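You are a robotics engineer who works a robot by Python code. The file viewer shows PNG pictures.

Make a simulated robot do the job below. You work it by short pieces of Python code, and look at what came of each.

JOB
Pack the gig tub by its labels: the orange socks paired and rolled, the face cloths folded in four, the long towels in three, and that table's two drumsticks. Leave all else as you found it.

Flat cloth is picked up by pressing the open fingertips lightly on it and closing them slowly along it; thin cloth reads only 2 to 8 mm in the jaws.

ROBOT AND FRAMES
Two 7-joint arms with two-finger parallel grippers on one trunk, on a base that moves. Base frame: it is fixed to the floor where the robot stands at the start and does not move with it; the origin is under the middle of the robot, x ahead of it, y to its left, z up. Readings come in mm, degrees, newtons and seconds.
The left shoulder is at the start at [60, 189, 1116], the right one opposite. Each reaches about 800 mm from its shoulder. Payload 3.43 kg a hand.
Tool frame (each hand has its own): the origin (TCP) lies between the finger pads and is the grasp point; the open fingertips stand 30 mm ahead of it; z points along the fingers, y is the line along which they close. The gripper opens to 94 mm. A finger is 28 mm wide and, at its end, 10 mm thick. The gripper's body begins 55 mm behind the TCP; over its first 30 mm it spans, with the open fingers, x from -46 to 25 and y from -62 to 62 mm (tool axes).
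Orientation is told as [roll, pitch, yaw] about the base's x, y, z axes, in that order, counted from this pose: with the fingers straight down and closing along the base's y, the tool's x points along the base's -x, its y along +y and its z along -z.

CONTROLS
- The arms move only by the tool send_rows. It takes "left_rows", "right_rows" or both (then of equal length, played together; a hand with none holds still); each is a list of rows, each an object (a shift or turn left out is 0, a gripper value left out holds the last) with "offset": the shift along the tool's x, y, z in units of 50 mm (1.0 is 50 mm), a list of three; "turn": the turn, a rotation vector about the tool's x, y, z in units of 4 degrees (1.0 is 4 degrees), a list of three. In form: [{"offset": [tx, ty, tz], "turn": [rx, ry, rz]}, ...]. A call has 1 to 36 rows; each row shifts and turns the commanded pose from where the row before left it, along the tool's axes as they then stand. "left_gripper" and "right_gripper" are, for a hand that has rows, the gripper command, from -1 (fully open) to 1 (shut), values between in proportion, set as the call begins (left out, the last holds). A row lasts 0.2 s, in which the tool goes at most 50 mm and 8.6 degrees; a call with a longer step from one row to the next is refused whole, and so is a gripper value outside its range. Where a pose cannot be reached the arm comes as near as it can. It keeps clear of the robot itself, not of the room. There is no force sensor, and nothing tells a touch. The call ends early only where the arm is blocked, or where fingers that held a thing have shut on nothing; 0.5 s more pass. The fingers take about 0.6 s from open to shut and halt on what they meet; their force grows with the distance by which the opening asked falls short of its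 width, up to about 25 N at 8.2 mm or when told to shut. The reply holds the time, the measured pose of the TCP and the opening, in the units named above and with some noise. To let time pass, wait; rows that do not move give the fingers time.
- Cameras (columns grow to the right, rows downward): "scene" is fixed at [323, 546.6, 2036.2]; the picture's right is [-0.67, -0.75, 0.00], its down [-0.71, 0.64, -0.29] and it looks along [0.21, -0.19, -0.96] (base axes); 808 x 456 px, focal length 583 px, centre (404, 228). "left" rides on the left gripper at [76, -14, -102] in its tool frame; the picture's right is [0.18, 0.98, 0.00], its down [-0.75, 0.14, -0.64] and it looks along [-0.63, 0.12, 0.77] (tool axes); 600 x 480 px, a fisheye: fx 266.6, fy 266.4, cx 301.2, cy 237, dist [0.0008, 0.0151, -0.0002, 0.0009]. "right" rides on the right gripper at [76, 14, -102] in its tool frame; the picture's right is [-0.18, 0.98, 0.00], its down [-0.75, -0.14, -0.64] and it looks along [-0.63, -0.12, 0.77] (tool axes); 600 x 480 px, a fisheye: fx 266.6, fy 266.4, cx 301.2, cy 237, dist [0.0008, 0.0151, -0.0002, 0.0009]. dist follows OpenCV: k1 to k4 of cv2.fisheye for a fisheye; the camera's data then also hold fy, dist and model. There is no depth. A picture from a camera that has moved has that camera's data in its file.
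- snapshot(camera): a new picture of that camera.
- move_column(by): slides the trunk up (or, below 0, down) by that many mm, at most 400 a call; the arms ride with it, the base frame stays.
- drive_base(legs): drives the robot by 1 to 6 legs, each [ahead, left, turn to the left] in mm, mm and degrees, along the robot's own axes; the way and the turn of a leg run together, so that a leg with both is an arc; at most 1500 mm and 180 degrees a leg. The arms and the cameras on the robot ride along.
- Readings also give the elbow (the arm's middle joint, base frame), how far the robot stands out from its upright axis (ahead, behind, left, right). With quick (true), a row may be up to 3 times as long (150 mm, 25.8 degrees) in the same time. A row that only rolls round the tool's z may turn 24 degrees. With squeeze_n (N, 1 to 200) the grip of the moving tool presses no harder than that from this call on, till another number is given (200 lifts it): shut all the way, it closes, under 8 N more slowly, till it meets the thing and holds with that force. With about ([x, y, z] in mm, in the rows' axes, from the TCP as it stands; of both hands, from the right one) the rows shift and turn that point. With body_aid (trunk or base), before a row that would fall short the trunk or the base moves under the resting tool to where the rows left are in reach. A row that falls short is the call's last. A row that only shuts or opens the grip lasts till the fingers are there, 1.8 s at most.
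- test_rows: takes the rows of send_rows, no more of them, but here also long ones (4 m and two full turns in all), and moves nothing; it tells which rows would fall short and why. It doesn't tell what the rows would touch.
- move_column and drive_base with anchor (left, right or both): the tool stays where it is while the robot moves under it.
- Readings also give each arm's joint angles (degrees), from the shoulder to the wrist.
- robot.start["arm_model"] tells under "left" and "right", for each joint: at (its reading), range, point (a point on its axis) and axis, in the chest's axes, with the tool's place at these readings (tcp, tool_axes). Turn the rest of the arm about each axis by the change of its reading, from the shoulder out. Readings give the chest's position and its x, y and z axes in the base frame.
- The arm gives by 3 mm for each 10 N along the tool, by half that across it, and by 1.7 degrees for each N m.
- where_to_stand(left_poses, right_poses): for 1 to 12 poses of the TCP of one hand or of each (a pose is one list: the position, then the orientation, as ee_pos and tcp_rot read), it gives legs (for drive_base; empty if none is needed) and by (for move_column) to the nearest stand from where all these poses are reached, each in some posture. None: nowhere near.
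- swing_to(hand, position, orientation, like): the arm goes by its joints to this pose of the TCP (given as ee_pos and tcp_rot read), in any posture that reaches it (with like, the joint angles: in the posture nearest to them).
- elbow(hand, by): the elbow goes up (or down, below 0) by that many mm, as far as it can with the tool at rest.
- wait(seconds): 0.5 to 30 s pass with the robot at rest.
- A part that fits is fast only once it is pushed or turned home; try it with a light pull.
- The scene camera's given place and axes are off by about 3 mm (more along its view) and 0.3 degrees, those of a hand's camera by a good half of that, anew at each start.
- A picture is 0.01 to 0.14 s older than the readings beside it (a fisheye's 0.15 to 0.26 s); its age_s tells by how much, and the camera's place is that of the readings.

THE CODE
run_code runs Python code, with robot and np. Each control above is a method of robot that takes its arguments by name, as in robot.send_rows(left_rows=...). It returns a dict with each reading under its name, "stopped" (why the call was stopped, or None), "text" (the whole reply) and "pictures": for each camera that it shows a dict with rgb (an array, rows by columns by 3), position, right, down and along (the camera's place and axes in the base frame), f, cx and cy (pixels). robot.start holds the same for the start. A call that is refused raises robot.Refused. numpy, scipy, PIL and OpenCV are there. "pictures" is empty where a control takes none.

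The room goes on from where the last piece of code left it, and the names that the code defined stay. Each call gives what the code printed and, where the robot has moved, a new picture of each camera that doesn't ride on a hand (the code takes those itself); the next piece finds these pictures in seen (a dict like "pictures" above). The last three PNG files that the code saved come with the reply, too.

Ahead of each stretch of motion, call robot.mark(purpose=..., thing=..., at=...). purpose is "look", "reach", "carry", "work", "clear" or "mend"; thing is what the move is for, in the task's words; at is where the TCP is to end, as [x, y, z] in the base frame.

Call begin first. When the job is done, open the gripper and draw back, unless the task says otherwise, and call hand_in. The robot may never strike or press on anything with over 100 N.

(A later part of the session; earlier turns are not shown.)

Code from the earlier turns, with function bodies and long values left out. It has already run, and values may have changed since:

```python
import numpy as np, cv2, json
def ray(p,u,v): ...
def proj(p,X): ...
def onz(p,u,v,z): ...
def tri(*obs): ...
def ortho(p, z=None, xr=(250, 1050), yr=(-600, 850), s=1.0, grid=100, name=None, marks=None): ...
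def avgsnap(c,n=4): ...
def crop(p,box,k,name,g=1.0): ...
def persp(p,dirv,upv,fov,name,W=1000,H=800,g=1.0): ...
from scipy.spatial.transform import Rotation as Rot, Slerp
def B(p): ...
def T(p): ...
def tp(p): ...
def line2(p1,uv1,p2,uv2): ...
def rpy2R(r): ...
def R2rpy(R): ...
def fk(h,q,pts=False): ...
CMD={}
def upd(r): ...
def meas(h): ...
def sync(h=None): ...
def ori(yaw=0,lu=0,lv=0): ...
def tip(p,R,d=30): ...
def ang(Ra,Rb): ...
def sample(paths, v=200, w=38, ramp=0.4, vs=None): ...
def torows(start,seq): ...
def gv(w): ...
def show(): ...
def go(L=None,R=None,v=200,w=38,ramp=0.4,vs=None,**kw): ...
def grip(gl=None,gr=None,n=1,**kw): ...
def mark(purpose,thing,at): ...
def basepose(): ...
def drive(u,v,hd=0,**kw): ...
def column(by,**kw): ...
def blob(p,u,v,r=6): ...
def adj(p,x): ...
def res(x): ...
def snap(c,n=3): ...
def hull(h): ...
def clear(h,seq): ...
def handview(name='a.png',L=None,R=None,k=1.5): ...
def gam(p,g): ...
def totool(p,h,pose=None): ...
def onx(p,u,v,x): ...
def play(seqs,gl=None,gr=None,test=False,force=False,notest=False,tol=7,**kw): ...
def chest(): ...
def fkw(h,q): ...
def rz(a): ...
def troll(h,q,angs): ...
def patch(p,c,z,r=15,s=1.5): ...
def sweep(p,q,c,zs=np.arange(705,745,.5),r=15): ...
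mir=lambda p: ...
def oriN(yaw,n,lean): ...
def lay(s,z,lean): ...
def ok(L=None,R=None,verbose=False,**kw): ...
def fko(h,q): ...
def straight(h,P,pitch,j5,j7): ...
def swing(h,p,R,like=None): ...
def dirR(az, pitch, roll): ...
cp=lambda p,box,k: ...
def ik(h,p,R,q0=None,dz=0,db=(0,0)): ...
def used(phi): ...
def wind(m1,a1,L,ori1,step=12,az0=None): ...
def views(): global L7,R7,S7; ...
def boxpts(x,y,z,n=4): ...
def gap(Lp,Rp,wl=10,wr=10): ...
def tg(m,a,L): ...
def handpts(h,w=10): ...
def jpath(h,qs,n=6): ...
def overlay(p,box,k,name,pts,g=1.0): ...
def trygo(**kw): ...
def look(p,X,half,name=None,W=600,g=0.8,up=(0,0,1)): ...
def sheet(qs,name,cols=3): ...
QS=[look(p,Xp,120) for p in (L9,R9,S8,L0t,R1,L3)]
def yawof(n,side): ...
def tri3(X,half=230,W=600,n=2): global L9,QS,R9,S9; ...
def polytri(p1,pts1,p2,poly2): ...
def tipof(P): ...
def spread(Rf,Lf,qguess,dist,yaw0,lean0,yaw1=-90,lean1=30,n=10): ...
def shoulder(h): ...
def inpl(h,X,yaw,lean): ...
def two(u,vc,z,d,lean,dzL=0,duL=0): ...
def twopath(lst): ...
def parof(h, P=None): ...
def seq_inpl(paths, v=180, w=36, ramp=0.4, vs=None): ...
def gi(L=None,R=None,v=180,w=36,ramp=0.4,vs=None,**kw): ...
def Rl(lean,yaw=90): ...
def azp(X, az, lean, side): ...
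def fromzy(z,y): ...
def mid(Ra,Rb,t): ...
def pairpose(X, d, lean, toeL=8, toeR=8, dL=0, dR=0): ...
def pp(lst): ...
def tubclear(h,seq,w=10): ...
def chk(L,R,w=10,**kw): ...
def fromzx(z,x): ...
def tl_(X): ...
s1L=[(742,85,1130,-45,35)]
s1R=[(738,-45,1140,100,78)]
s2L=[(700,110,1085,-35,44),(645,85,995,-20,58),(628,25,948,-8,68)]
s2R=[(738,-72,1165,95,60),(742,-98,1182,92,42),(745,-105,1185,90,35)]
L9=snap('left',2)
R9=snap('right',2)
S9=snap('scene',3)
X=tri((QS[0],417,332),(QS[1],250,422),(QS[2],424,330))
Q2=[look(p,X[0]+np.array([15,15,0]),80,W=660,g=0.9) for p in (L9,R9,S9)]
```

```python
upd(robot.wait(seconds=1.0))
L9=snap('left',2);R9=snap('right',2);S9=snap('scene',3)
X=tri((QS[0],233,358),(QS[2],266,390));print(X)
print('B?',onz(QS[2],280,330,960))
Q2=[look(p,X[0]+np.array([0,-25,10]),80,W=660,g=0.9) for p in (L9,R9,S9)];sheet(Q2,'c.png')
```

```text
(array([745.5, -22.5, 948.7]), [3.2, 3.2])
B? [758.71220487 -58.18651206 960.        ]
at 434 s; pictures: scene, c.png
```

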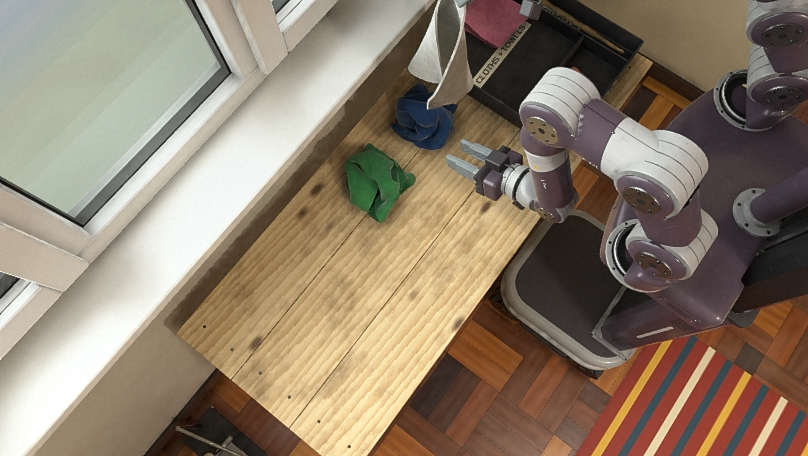

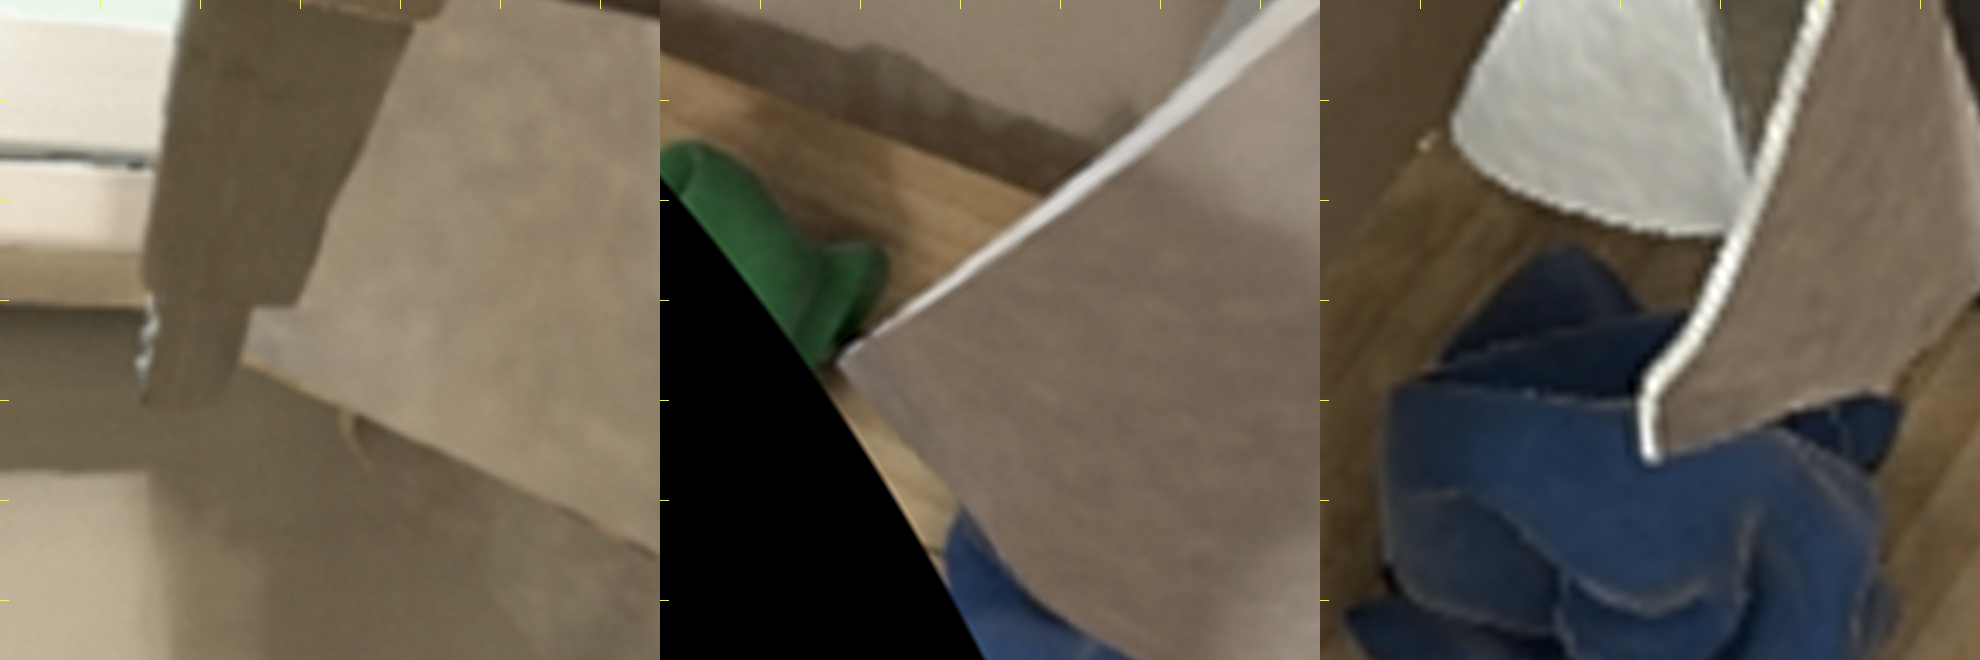

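```python
E=polytri(Q2[2],[(332,463),(450,430),(570,385),(640,310)],Q2[0],[(240,355),(350,405),(500,475),(660,555)])
A0=np.array([745,-115,1185.]);D0=np.array([742,-21,950.]);Rnow=CMD['right'][1]
for th,A_ in ((45,(690,-130,1165)),(55,(680,-130,1165)),(65,(680,-130,1165)),(55,(660,-130,1185))):
    Rp=tip(A_,rz(th)@Rnow);D=np.array(A_)+rz(th)@(D0-A0);Rl_=dirR(-112+th,20,0)
    print(th,D.round(),*ik('right',*Rp),'|',*ik('left',*tip(D-Rl_[:,2]*60,Rl_)),*ik('left',*tip(D+Rl_[:,2]*25,Rl_)))
```

```text
(332, 463) (array([728.1, -21.6, 950.1]), [0.8, 0.8]) [240. 355.]
(450, 430) (array([712.6, -50.2, 935.9]), [0.1, 0.1]) [381. 419.]
(570, 385) (array([698.7, -85.9, 917.4]), [0.0, 0.0]) [566. 508.]
(640, 310) (array([ 698.9, -113.2,  908.8]), [5.3, 5.3]) [660. 555.]
45 [621. -66. 930.] [-15.  29.  -7.  91.  30.  54. -25.] 0.0 | [ 31.  43.  29. 105. -99. -70.   4.] 0.0 [ 16.  48.  30. 101. -84. -70.   2.] 0.0
55 [601. -79. 930.] [-15.  31. -12.  95.  33.  55. -37.] 8.9 | [ 31.  38.  36. 116. -84. -70.  -9.] 0.0 [ 13.  44.  36. 109. -67. -73.  -8.] 0.0
65 [594. -93. 930.] [-15.  32. -12.  96.  34.  55. -47.] 20.0 | [ 26.  34.  43. 123. -67. -77. -20.] 0.0 [  6.  41.  41. 114. -50. -80. -13.] 0.0
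55 [581. -79. 950.] [-15.  26. -12.  99.  32.  55. -35.] 11.2 | [ 33.  33.  36. 122. -86. -70. -11.] 0.0 [ 14.  39.  37. 115. -68. -74. -10.] 0.0
at 434 s; pictures: none, as the robot has not moved
```

```python
th=42;A_=np.array([690,-130,1162.]);D0=np.array([736,-21,950.])
Rp=tip(A_,rz(th)@Rnow);D=A_+rz(th)@(D0-A0);Rl_=dirR(-70,22,0);Lp=tip(D-Rl_[:,2]*70+np.array([0,0,10]),Rl_);print(D)
go(L=[Lp],R=[Rp],v=120,w=30,test=True)
mark('reach','face cloths',Lp[0])
go(L=[Lp],R=[Rp],v=120,w=30,gl=40)
upd(robot.wait(seconds=3));show()
def series(X,half,n=3,dt=0.5,cams=('left','right','scene'),W=500,g=0.9,name='c.png'):
    global SER
    SER=[]
    for i in range(n):
        ps=[snap(c,1) for c in cams];SER.append([look(p,X,half,W=W,g=g) for p in ps])
        if i<n-1: robot.wait(seconds=dt)
    sheet([q for s in SER for q in s],name,len(cams))
series(D,90,n=2,W=600)
```

```text
[620.41341957 -66.16656186 927.        ]
left rows 14 clear sill,table (218, 178)
right rows 14 clear sill,table (215, 483)
every row is in reach
left [589.4  21.1 974.6] z [ 0.32 -0.87 -0.37] y [ 0.94  0.34 -0.  ] w 40.4 err [0.7 0.2 0.1] 0.2 q [31.0, 42.0, 24.0, 106.0, -104.0, -70.0, 8.0]
right [ 682.7 -143.3 1188. ] z [ 0.2   0.46 -0.86] y [-0.41  0.84  0.35] w 3.0 err [-1.2  0.5  0. ] 0.2 q [-16.0, 27.0, -6.0, 93.0, 31.0, 50.0, -24.0]
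base [ 173. -159.] -0.4 chest z 1166.9 t 441.5
at 445 s; pictures: scene, c.png
```

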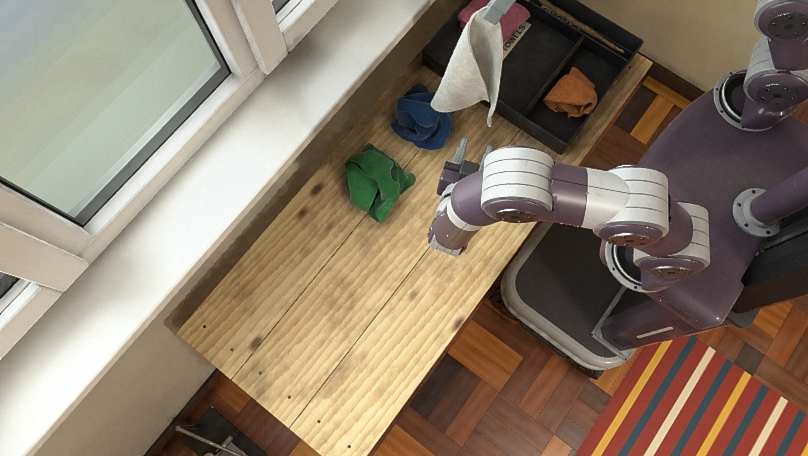

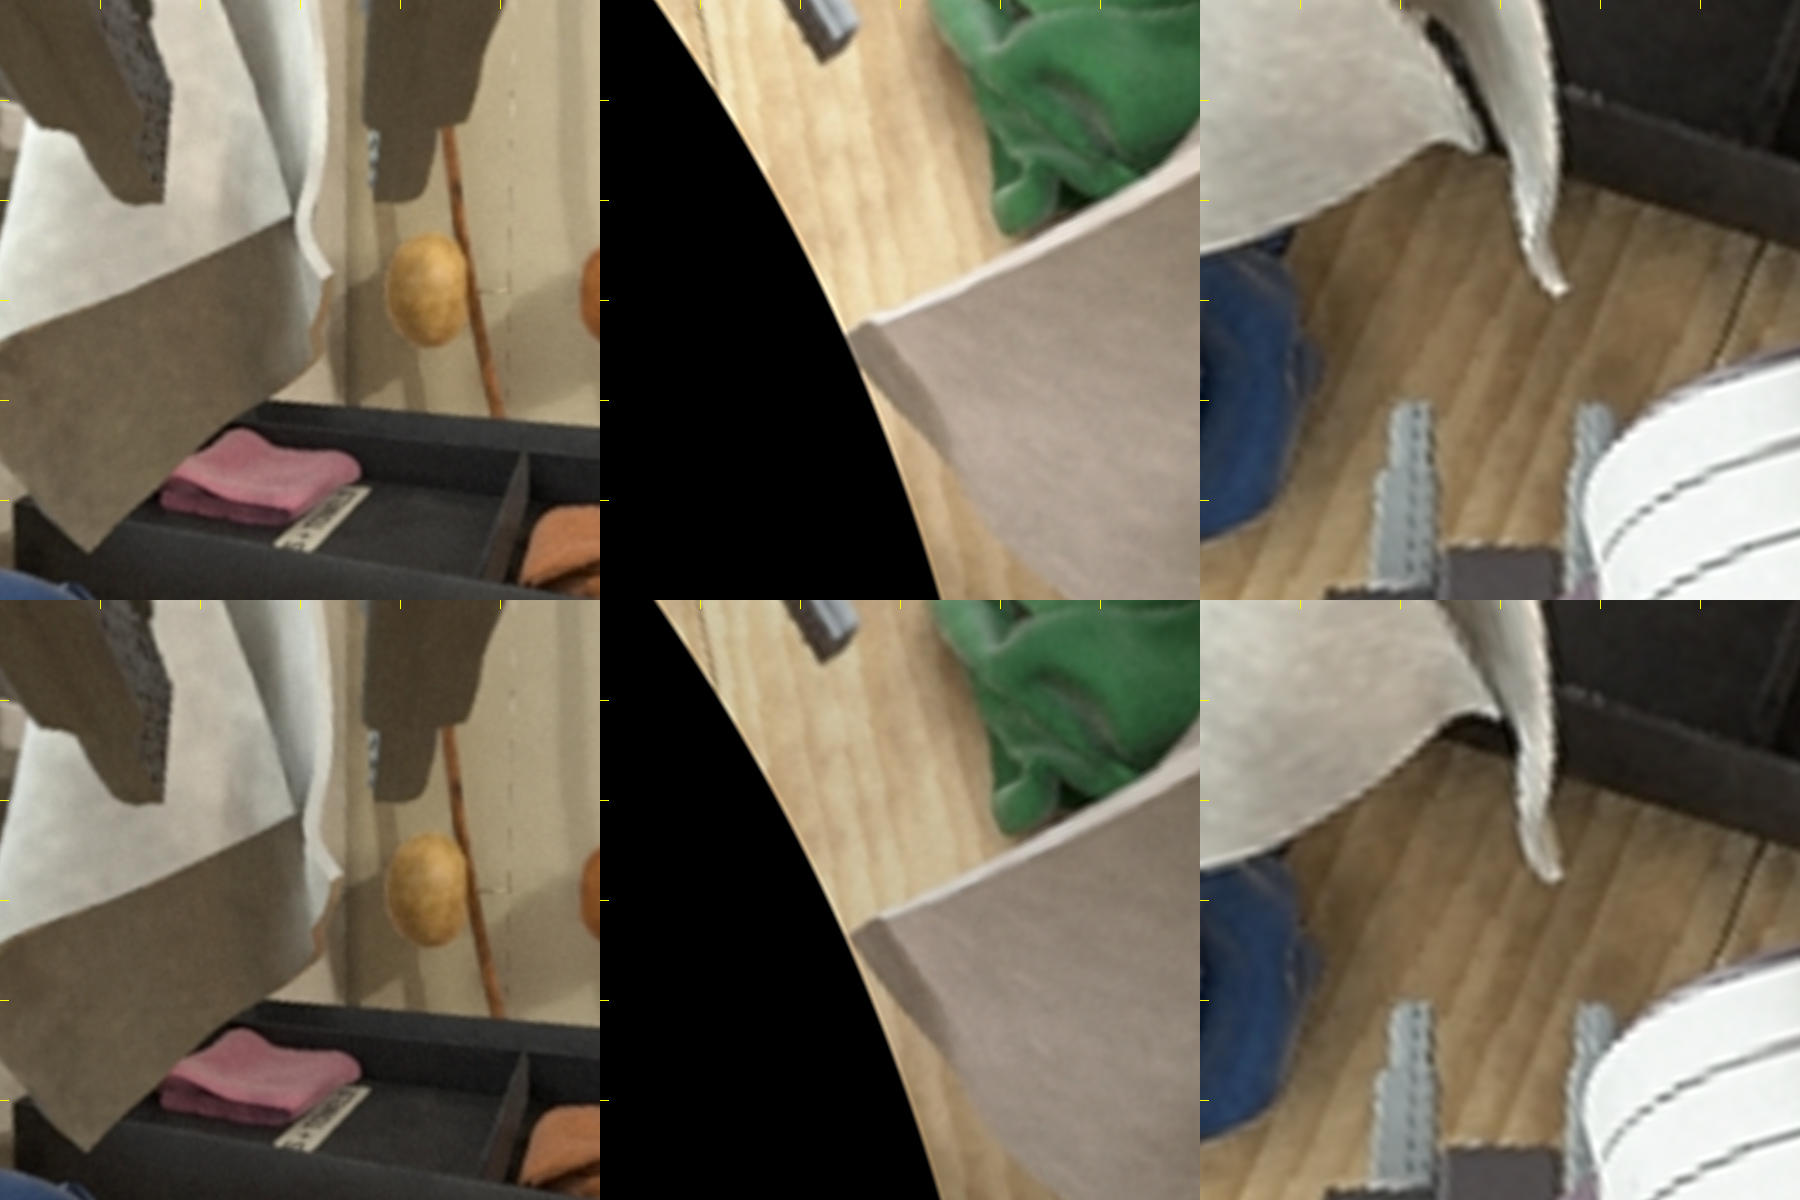

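```python
s=SER[0];a=tri((s[0],330,274),(s[2],360,292));s=SER[1];b=tri((s[0],337,278),(s[2],355,280));print(a,b)
print(tri((SER[0][0],330,274),(SER[0][1],248,332)))
print('B',tri((SER[1][0],295,213),(SER[1][2],300,118)),tri((SER[0][0],293,213),(SER[0][2],280,150)))
print('edge',tri((SER[1][0],312,235),(SER[1][2],328,215)))
```

```text
(array([607.3, -69.4, 935. ]), [4.5, 4.5]) (array([608.7, -74.1, 933.5]), [2.7, 2.7])
(array([607.8, -73.1, 933.8]), [5.4, 5.4])
B (array([ 638.7, -109.1,  955.1]), [2.1, 2.1]) (array([637.8, -98.2, 954.6]), [0.8, 0.8])
edge (array([621.5, -85.1, 946.8]), [2.7, 2.7])
at 445 s; pictures: none, as the robot has not moved
```

```python
Xg=np.array([619.5,-93,934.]);fin=tip(Xg,Rl_)
mark('reach','face cloths',fin[0])
go(L=[fin],v=90,gl=32)
show();series(Xg,60,n=2,dt=0.5,cams=('left','right','scene'),W=600)
```

```text
left [609.7 -66.8 944.7] z [ 0.32 -0.87 -0.38] y [0.94 0.34 0.  ] w 32.4 err [-0.3  0.  -0.5] 0.2 q [16.0, 45.0, 28.0, 105.0, -86.0, -68.0, 2.0]
right [ 682.7 -143.7 1188. ] z [ 0.2   0.46 -0.86] y [-0.41  0.84  0.35] w 3.0 err [-1.3  0.1  0. ] 0.2 q [-16.0, 27.0, -6.0, 93.0, 31.0, 50.0, -24.0]
base [ 173. -159.] -0.4 chest z 1166.9 t 447.2
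at 448 s; pictures: scene, c.png
```

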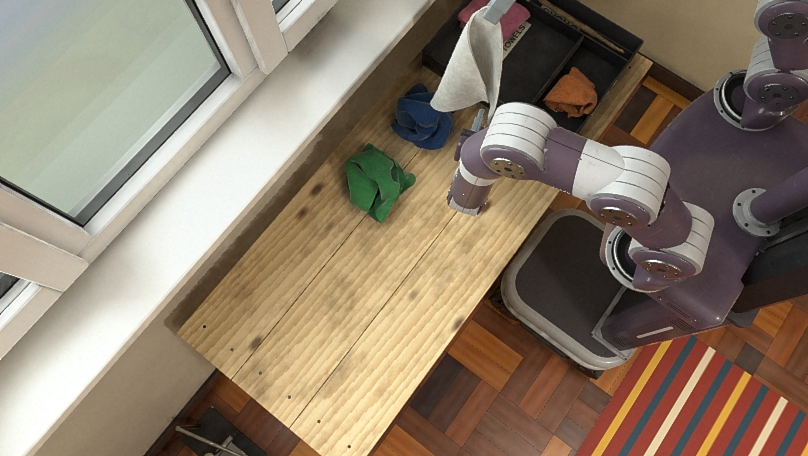

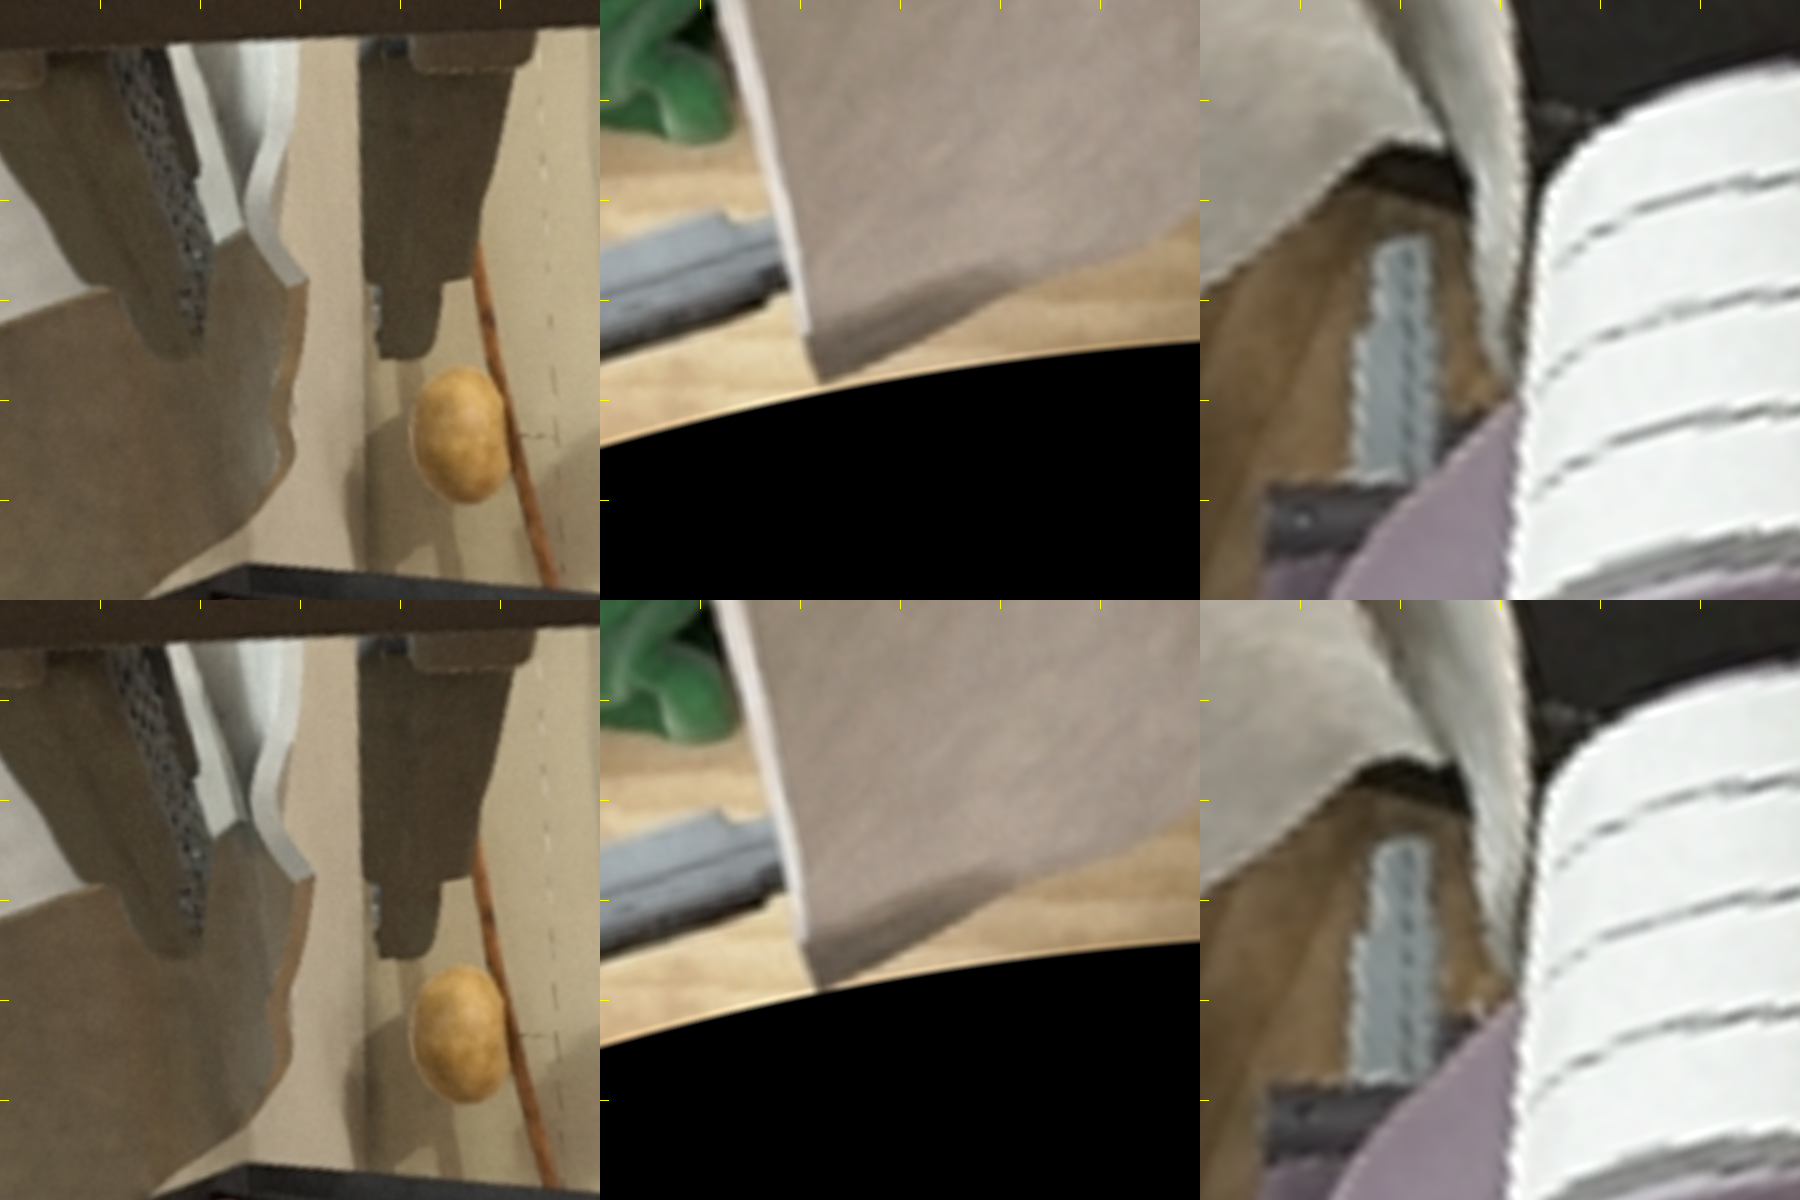

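```python
grip(gl=0,squeeze_n=25);upd(robot.wait(seconds=0.5));show()
print(np.linalg.norm(tipof(meas('left'))-tipof(meas('right'))))
def two2(u,vc,z,d,lean,dzL=0,duL=0,yl=-90,yr=-90):
    return (u+duL,vc+d/2,z+dzL,yl,lean),(u,vc-d/2,z,yr,lean)
for a in [(545,-30,1010,236,20),(545,-30,1010,236,30),(550,-30,960,240,22),(690,-30,835,240,32),(565,-30,736,240,39),(520,-30,748,240,33)]:
    l,r=two2(*a);l=inpl('left',l[:3],*l[3:]);r=inpl('right',r[:3],*r[3:])
    print(a,*ik('left',*l,q0=[0,20,20,120,0,-10,-90]),*ik('right',*r,q0=[-30,20,20,120,0,-10,120]),gap(l,r))
```

```text
left [610.  -66.8 944.9] z [ 0.32 -0.87 -0.38] y [ 0.94  0.34 -0.  ] w 3.2 err [ 0.   0.1 -0.3] 0.2 q [16.0, 45.0, 28.0, 105.0, -86.0, -68.0, 2.0]
right [ 682.7 -143.7 1188. ] z [ 0.2   0.46 -0.86] y [-0.41  0.84  0.35] w 3.0 err [-1.3  0.1  0. ] 0.2 q [-16.0, 27.0, -6.0, 93.0, 31.0, 50.0, -24.0]
base [ 173. -159.] -0.4 chest z 1166.9 t 449.0
241.616288293365
(545, -30, 1010, 236, 20) [  11.    3.   16.  137.   -1.    5. -100.] 0.0 [-34.  10.  15. 126.  -1.  10. 124.] 0.0 103
(545, -30, 1010, 236, 30) [  11.   -0.   20.  143.    0.  -12. -101.] 0.0 [-34.   7.  18. 132.   3.  -7. 121.] 0.0 112
(550, -30, 960, 240, 22) [  12.   10.   23.  135.    0.  -10. -101.] 0.0 [-33.  17.  20. 125.   3.  -3. 120.] 0.0 108
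(690, -30, 835, 240, 32) [  8.  44.  26. 104.   0. -26. -98.] 0.0 [-24.  49.  22.  98.   1. -19. 113.] 0.0 110
(565, -30, 736, 240, 39) [  11.   57.   48.  102.    0.  -65. -101.] 0.0 [-32.  59.  40.  99.   1. -57. 121.] 0.0 122
(520, -30, 748, 240, 33) [  13.   51.   52.  108.   -0.  -63. -102.] 0.0 [-36.  53.  43. 105.   1. -53. 125.] 0.0 120
at 449 s; pictures: scene
```

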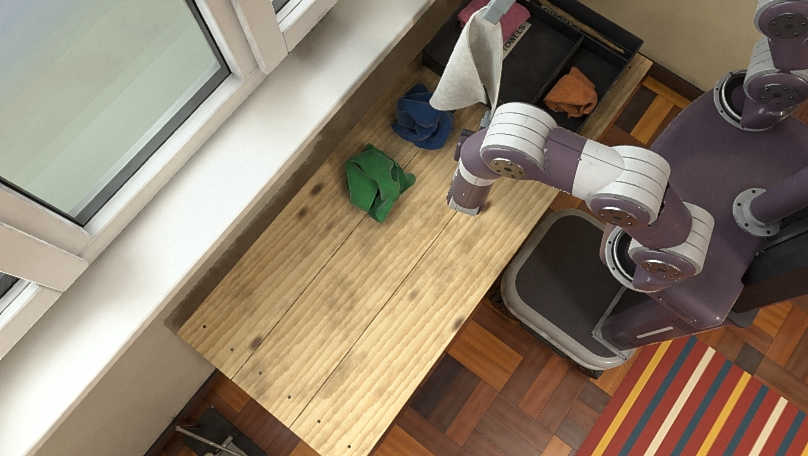

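```python
def spread2(mover,Pm,Po,qguess,dist,n=10):
    # mover goes by its joints; the other hand keeps its fingertip at dist
    other='right' if mover=='left' else 'left'
    q,e=ik(mover,*Pm,q0=qguess);pm=jpath(mover,[q],n);pm[-1]=Pm
    d0=tipof(CMD[other])-tipof(CMD[mover]);d1=tipof(Po)-tipof(Pm);po=[]
    sl=Slerp([0,1],Rot.from_matrix([CMD[other][1],Po[1]]))
    for i,b in enumerate(pm):
        t=(i+1)/n;d=d0/np.linalg.norm(d0)*(1-t)+d1/np.linalg.norm(d1)*t;d=d/np.linalg.norm(d)*(dist if i<n-1 else np.linalg.norm(d1))
        po.append(tip(tipof(b)+d,sl(t).as_matrix()))
    return (pm,po) if mover=='left' else (po,pm)
Lf=inpl('left',(548,88,1010),-90,27);Rf=inpl('right',(548,-146,1018),-90,19)
pl,pr=spread2('left',Lf,Rf,[11,0,20,143,0,-12,-101],230)
for a,b in zip(pl,pr): print(tipof(a).round(),tipof(b).round(),gap(a,b))
go(L=pl,R=pr,v=170,test=True);
```

```text
[645. -73. 939.] [ 711. -133. 1152.] 175
[664. -50. 947.] [ 727. -136. 1151.] 176
[675. -24. 956.] [ 733. -139. 1146.] 177
[678.   3. 966.] [ 730. -142. 1137.] 175
[673.  28. 976.] [ 716. -144. 1122.] 172
[659.  51. 986.] [ 694. -144. 1103.] 167
[639.  69. 994.] [ 664. -143. 1081.] 144
[ 613.   81. 1001.] [ 629. -141. 1059.] 123
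[ 583.   88. 1007.] [ 590. -140. 1038.] 105
[ 548.   88. 1010.] [ 548. -146. 1018.] 98
left rows 18 clear sill,table (179, 167)
right rows 18 clear sill,table (183, 351)
every row is in reach
at 449 s; pictures: scene
```

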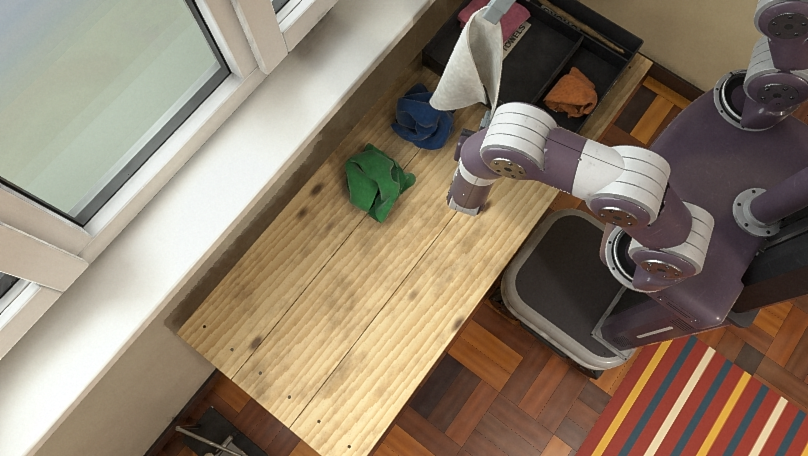

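```python
mark('work','face cloths',Rf[0])
trygo(L=pl,R=pr,v=170,w=36)
upd(robot.wait(seconds=1.5));show()
tri3((560,-30,900),half=200,n=1)
```

```text
left [ 534.7   85.6 1036.7] z [ 0.45  0.08 -0.89] y [ 0.89 -0.02  0.45] w 3.0 err [ 0.1  0.2 -0. ] 0.3 q [12.0, -9.0, 35.0, 132.0, -4.0, -5.0, -97.0]
right [ 538.7 -151.  1047. ] z [ 0.28  0.17 -0.94] y [ 0.96 -0.02  0.28] w 3.0 err [-1.   0.2  0.6] 0.4 q [-34.0, 14.0, 10.0, 127.0, -4.0, 11.0, 127.0]
base [ 173. -159.] -0.4 chest z 1170.8 t 455.2
at 456 s; pictures: scene, b.png, a.png
```

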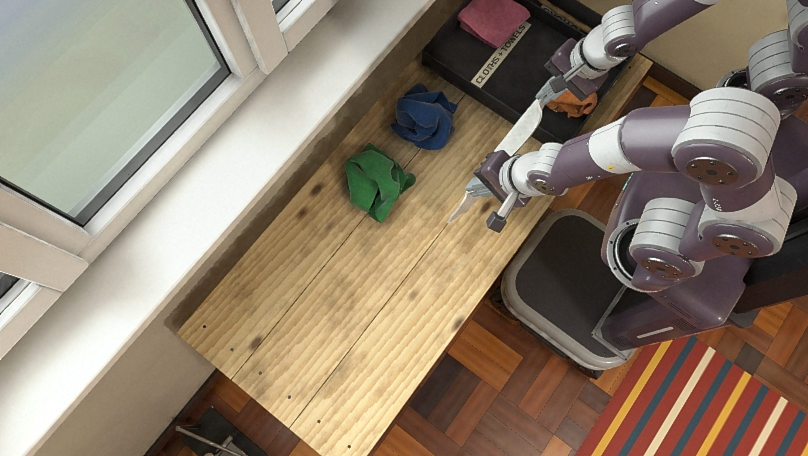

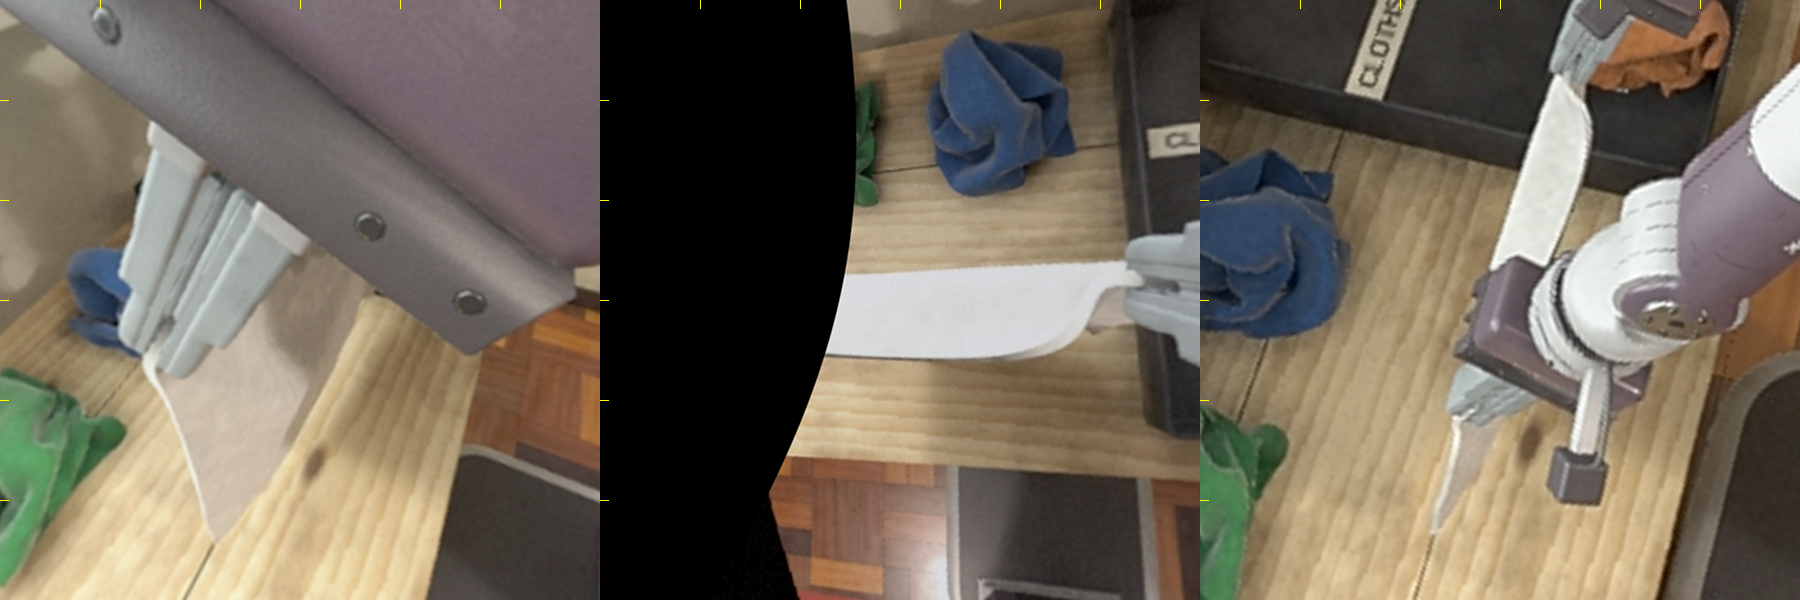

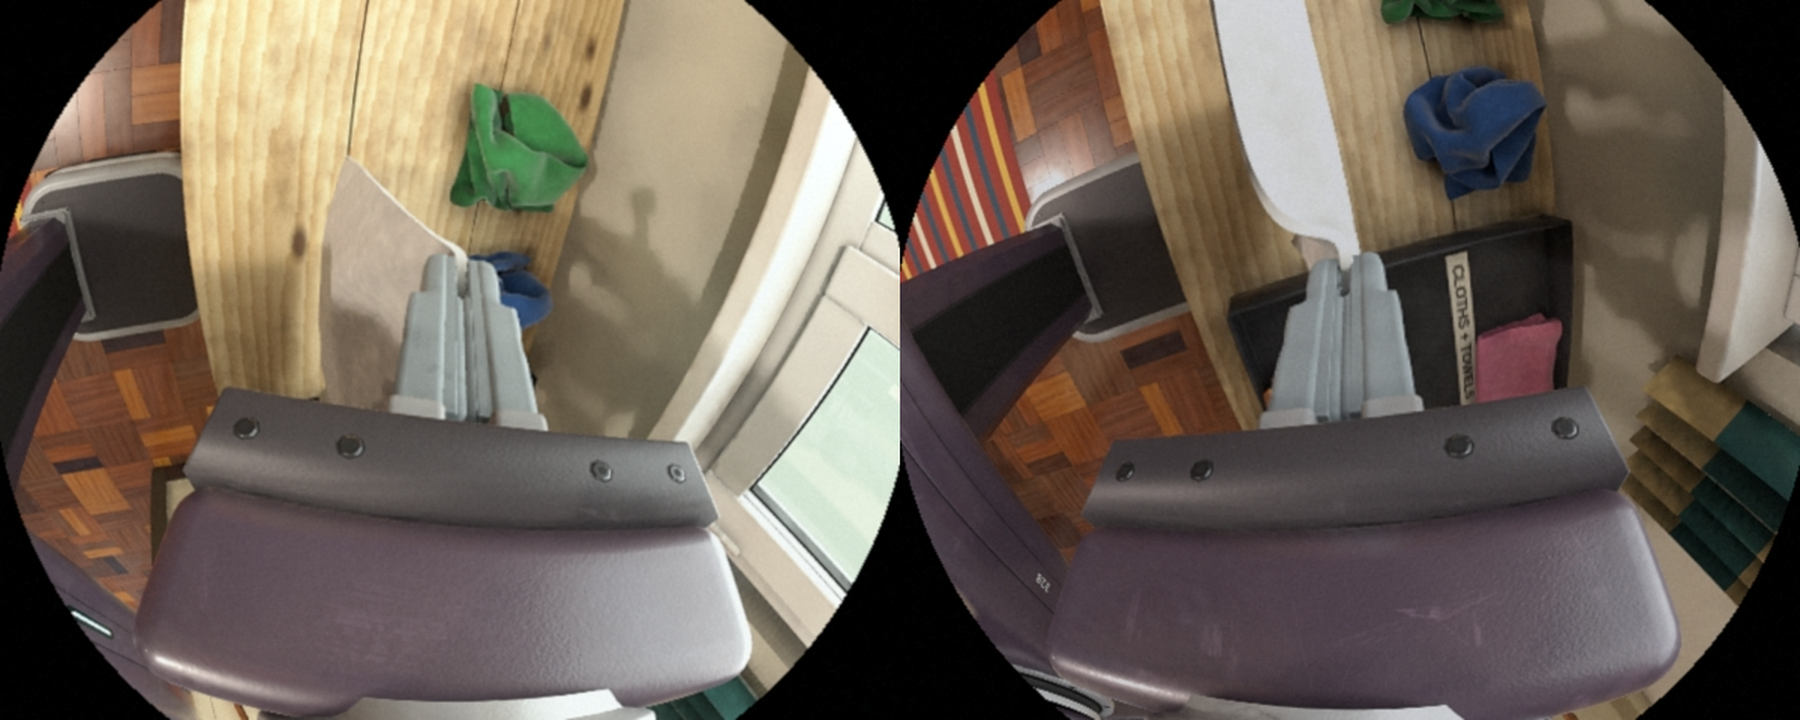

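```python
print(tri((QS[0],217,543),(QS[2],235,535)))
def g2(lst,**kw):
    ps=[two2(*a) for a in lst];return gi(L=[p[0] for p in ps],R=[p[1] for p in ps],**kw)
# (u,vc,z,d,lean,dzL,duL): z and u are the right fingertip's
P=[(540,-28,995,237,22,-8),(548,-28,968,238,22,-8),(595,-28,925,238,25,-7,0),(648,-28,872,238,29,-6,2),(684,-28,838,238,32,-5,3)]
P2=[(648,-28,825,238,34,-4,3),(600,-28,785,238,37,-2,4),(562,-28,745,238,39,0,6),(552,-28,736,238,39,0,7),(510,-28,746,238,33)]
g2(P+P2,v=110,test=True)
ps=[two2(*a) for a in P+P2];sq=seq_inpl({'left':[p[0] for p in ps],'right':[p[1] for p in ps]});print(tubclear('right',sq['right'],12))
```

```text
(array([571.6,  95.6, 750.9]), [2.4, 2.4])
gap 101
left rows 23 clear sill,table (168, 36)
right rows 23 clear sill,table (165, 32)
every row is in reach
{'left': 4, 'near': 14}
at 456 s; pictures: scene
```

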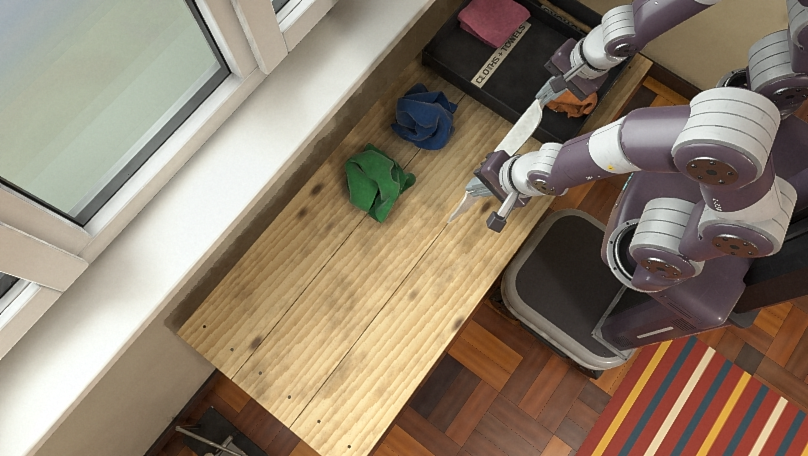

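```python
vc=-8
P=[(535,vc,1003,237,22,-8),(542,vc,982,238,22,-8),(590,vc,937,238,25,-7,0),(645,vc,882,238,29,-6,2),(684,vc,845,238,32,-5,3)]
mark('work','face cloths',(668,-127,870))
g2(P,vs=[60,70,110,110,110])
upd(robot.wait(seconds=0.5));show()
tri3((610,vc,750),half=200,n=2)
```

```text
left [671.6 108.3 864.6] z [ 0.52  0.1  -0.85] y [ 0.85 -0.02  0.52] w 3.0 err [ 0.2  0.1 -0.8] 0.2 q [11.0, 40.0, 34.0, 99.0, 0.0, -25.0, -100.0]
right [ 669.8 -133.5  870.3] z [ 0.48  0.23 -0.85] y [ 0.88 -0.06  0.48] w 3.0 err [ 0.1  0.5 -0.1] 0.2 q [-27.0, 19.0, 83.0, 45.0, -22.0, 1.0, 138.0]
base [ 173. -159.] -0.4 chest z 1169.3 t 461.1
at 461 s; pictures: scene, b.png, a.png
```

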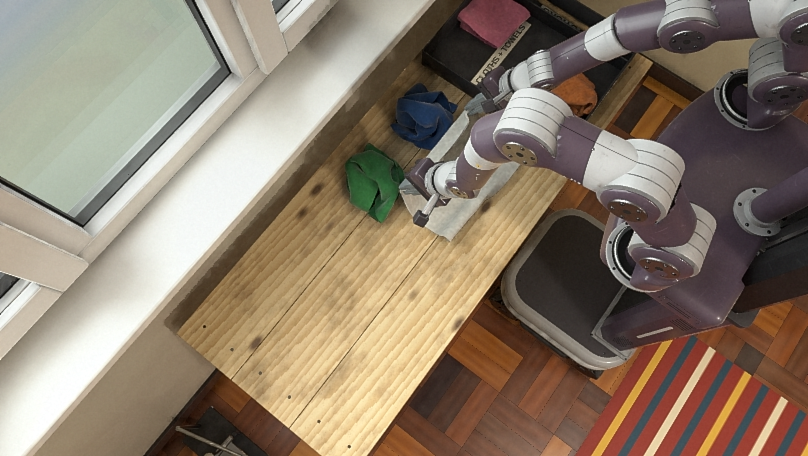

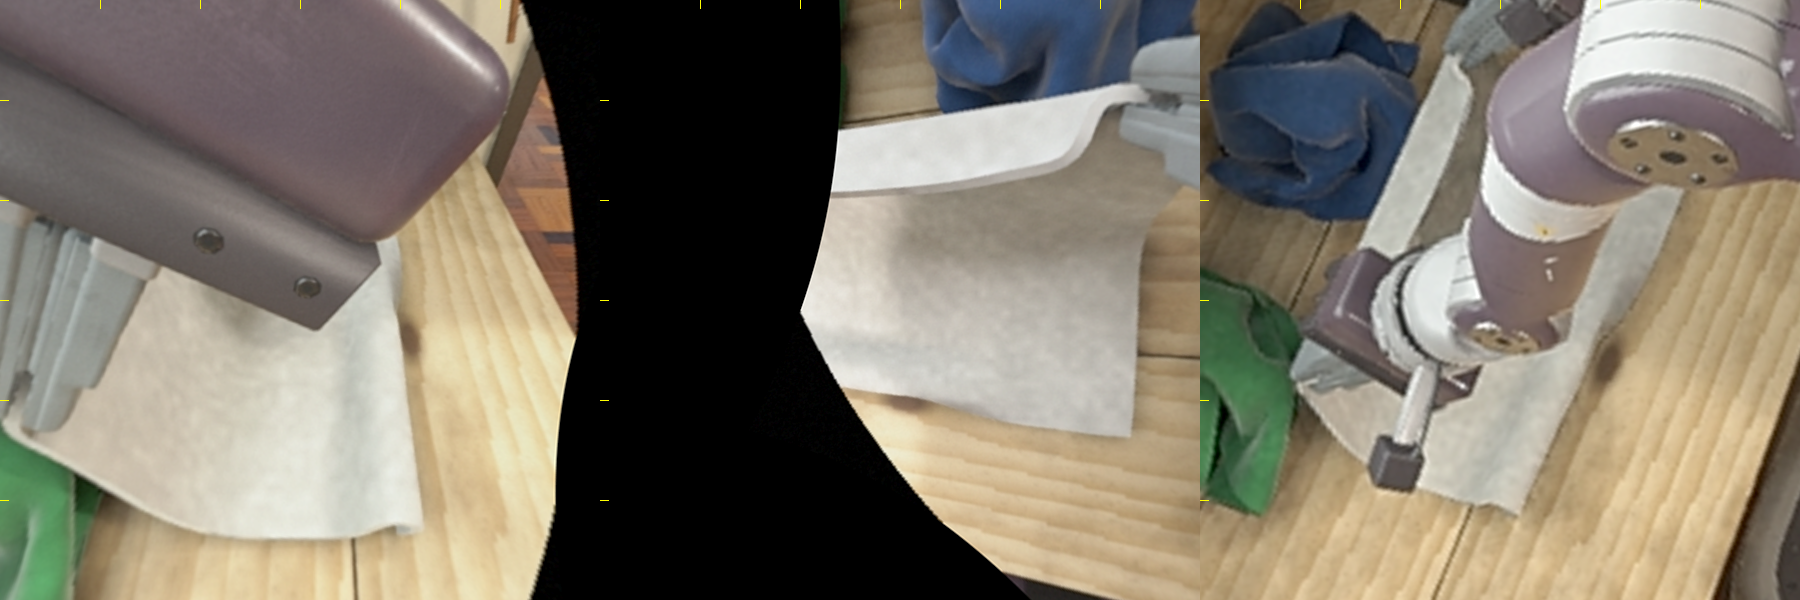

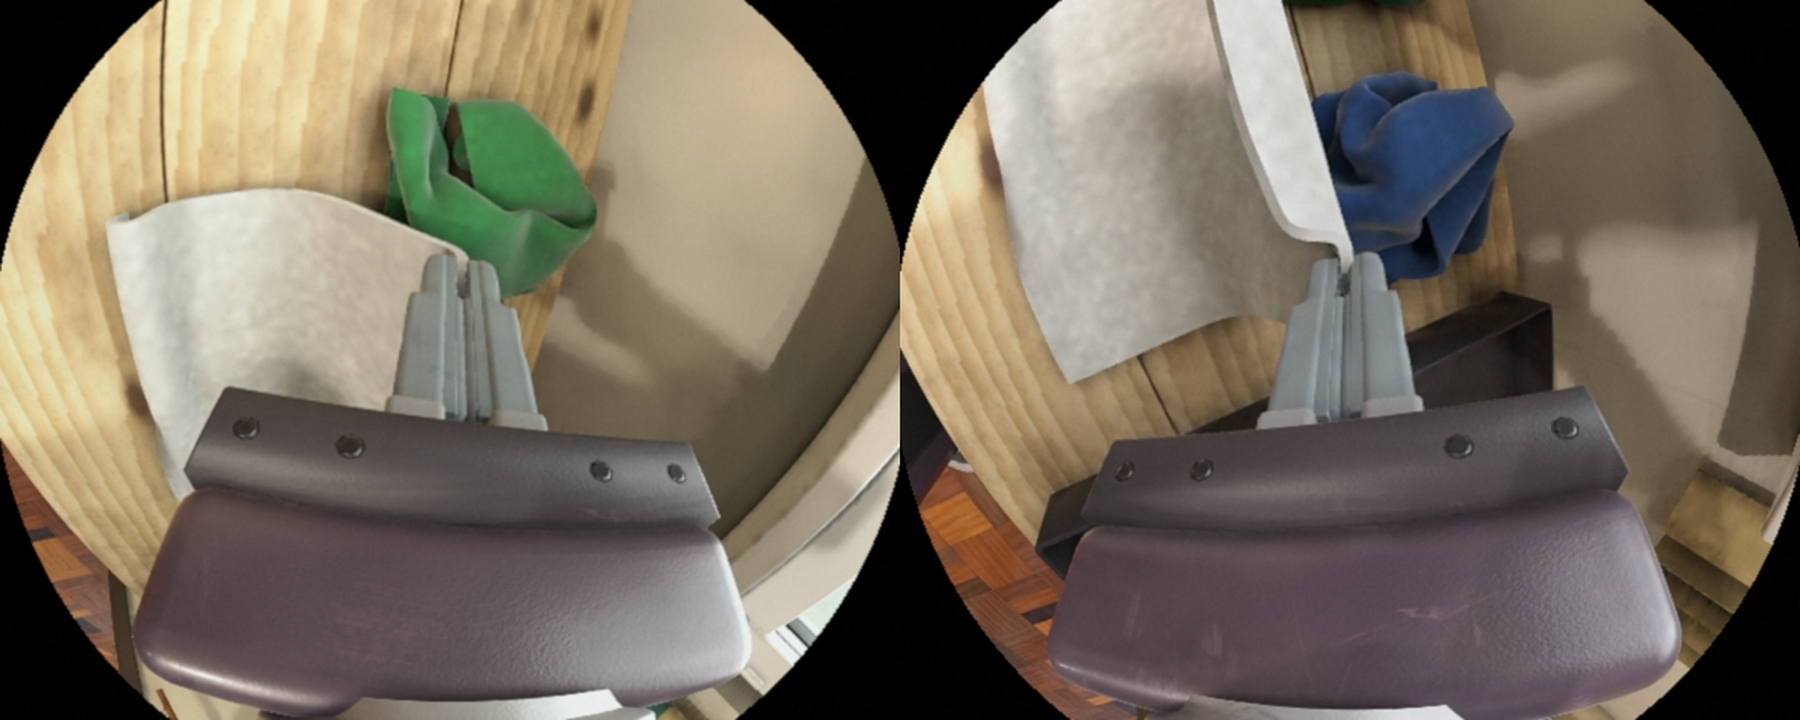

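```python
Pu=[(610,vc,920,238,25,-7,0),(540,vc,990,238,18,-8),(492,vc,1018,238,13,-8)]
Pd=[(515,vc,1000,238,15,-8),(560,vc,972,238,20,-8),(610,vc,935,238,25,-7,0),(655,vc,885,238,29,-6,2),(686,vc,848,238,32,-5,3)]
g2(Pu+Pd,v=120,test=True)
mark('mend','face cloths',(485,-130,1047))
g2(Pu,v=130)
upd(robot.wait(seconds=1.5));show()
tri3((520,vc,800),half=200,n=1)
```

```text
gap 100
left rows 24 clear sill,table (162, 156)
right rows 24 clear sill,table (160, 158)
every row is in reach
left [ 485.2  109.1 1039.7] z [ 0.21  0.07 -0.97] y [ 0.98 -0.01  0.21] w 3.0 err [-0.3  0.1  0.5] 0.2 q [18.0, -7.0, 24.0, 135.0, -0.0, 15.0, -108.0]
right [ 486.3 -131.  1046.6] z [ 0.18  0.14 -0.97] y [ 0.98 -0.01  0.18] w 3.0 err [-0.6  0.3 -0.6] 0.4 q [-42.0, -13.0, 49.0, 103.0, -2.0, 28.0, 133.0]
base [ 173. -159.] -0.4 chest z 1162.9 t 466.3
at 467 s; pictures: scene, b.png, a.png
```

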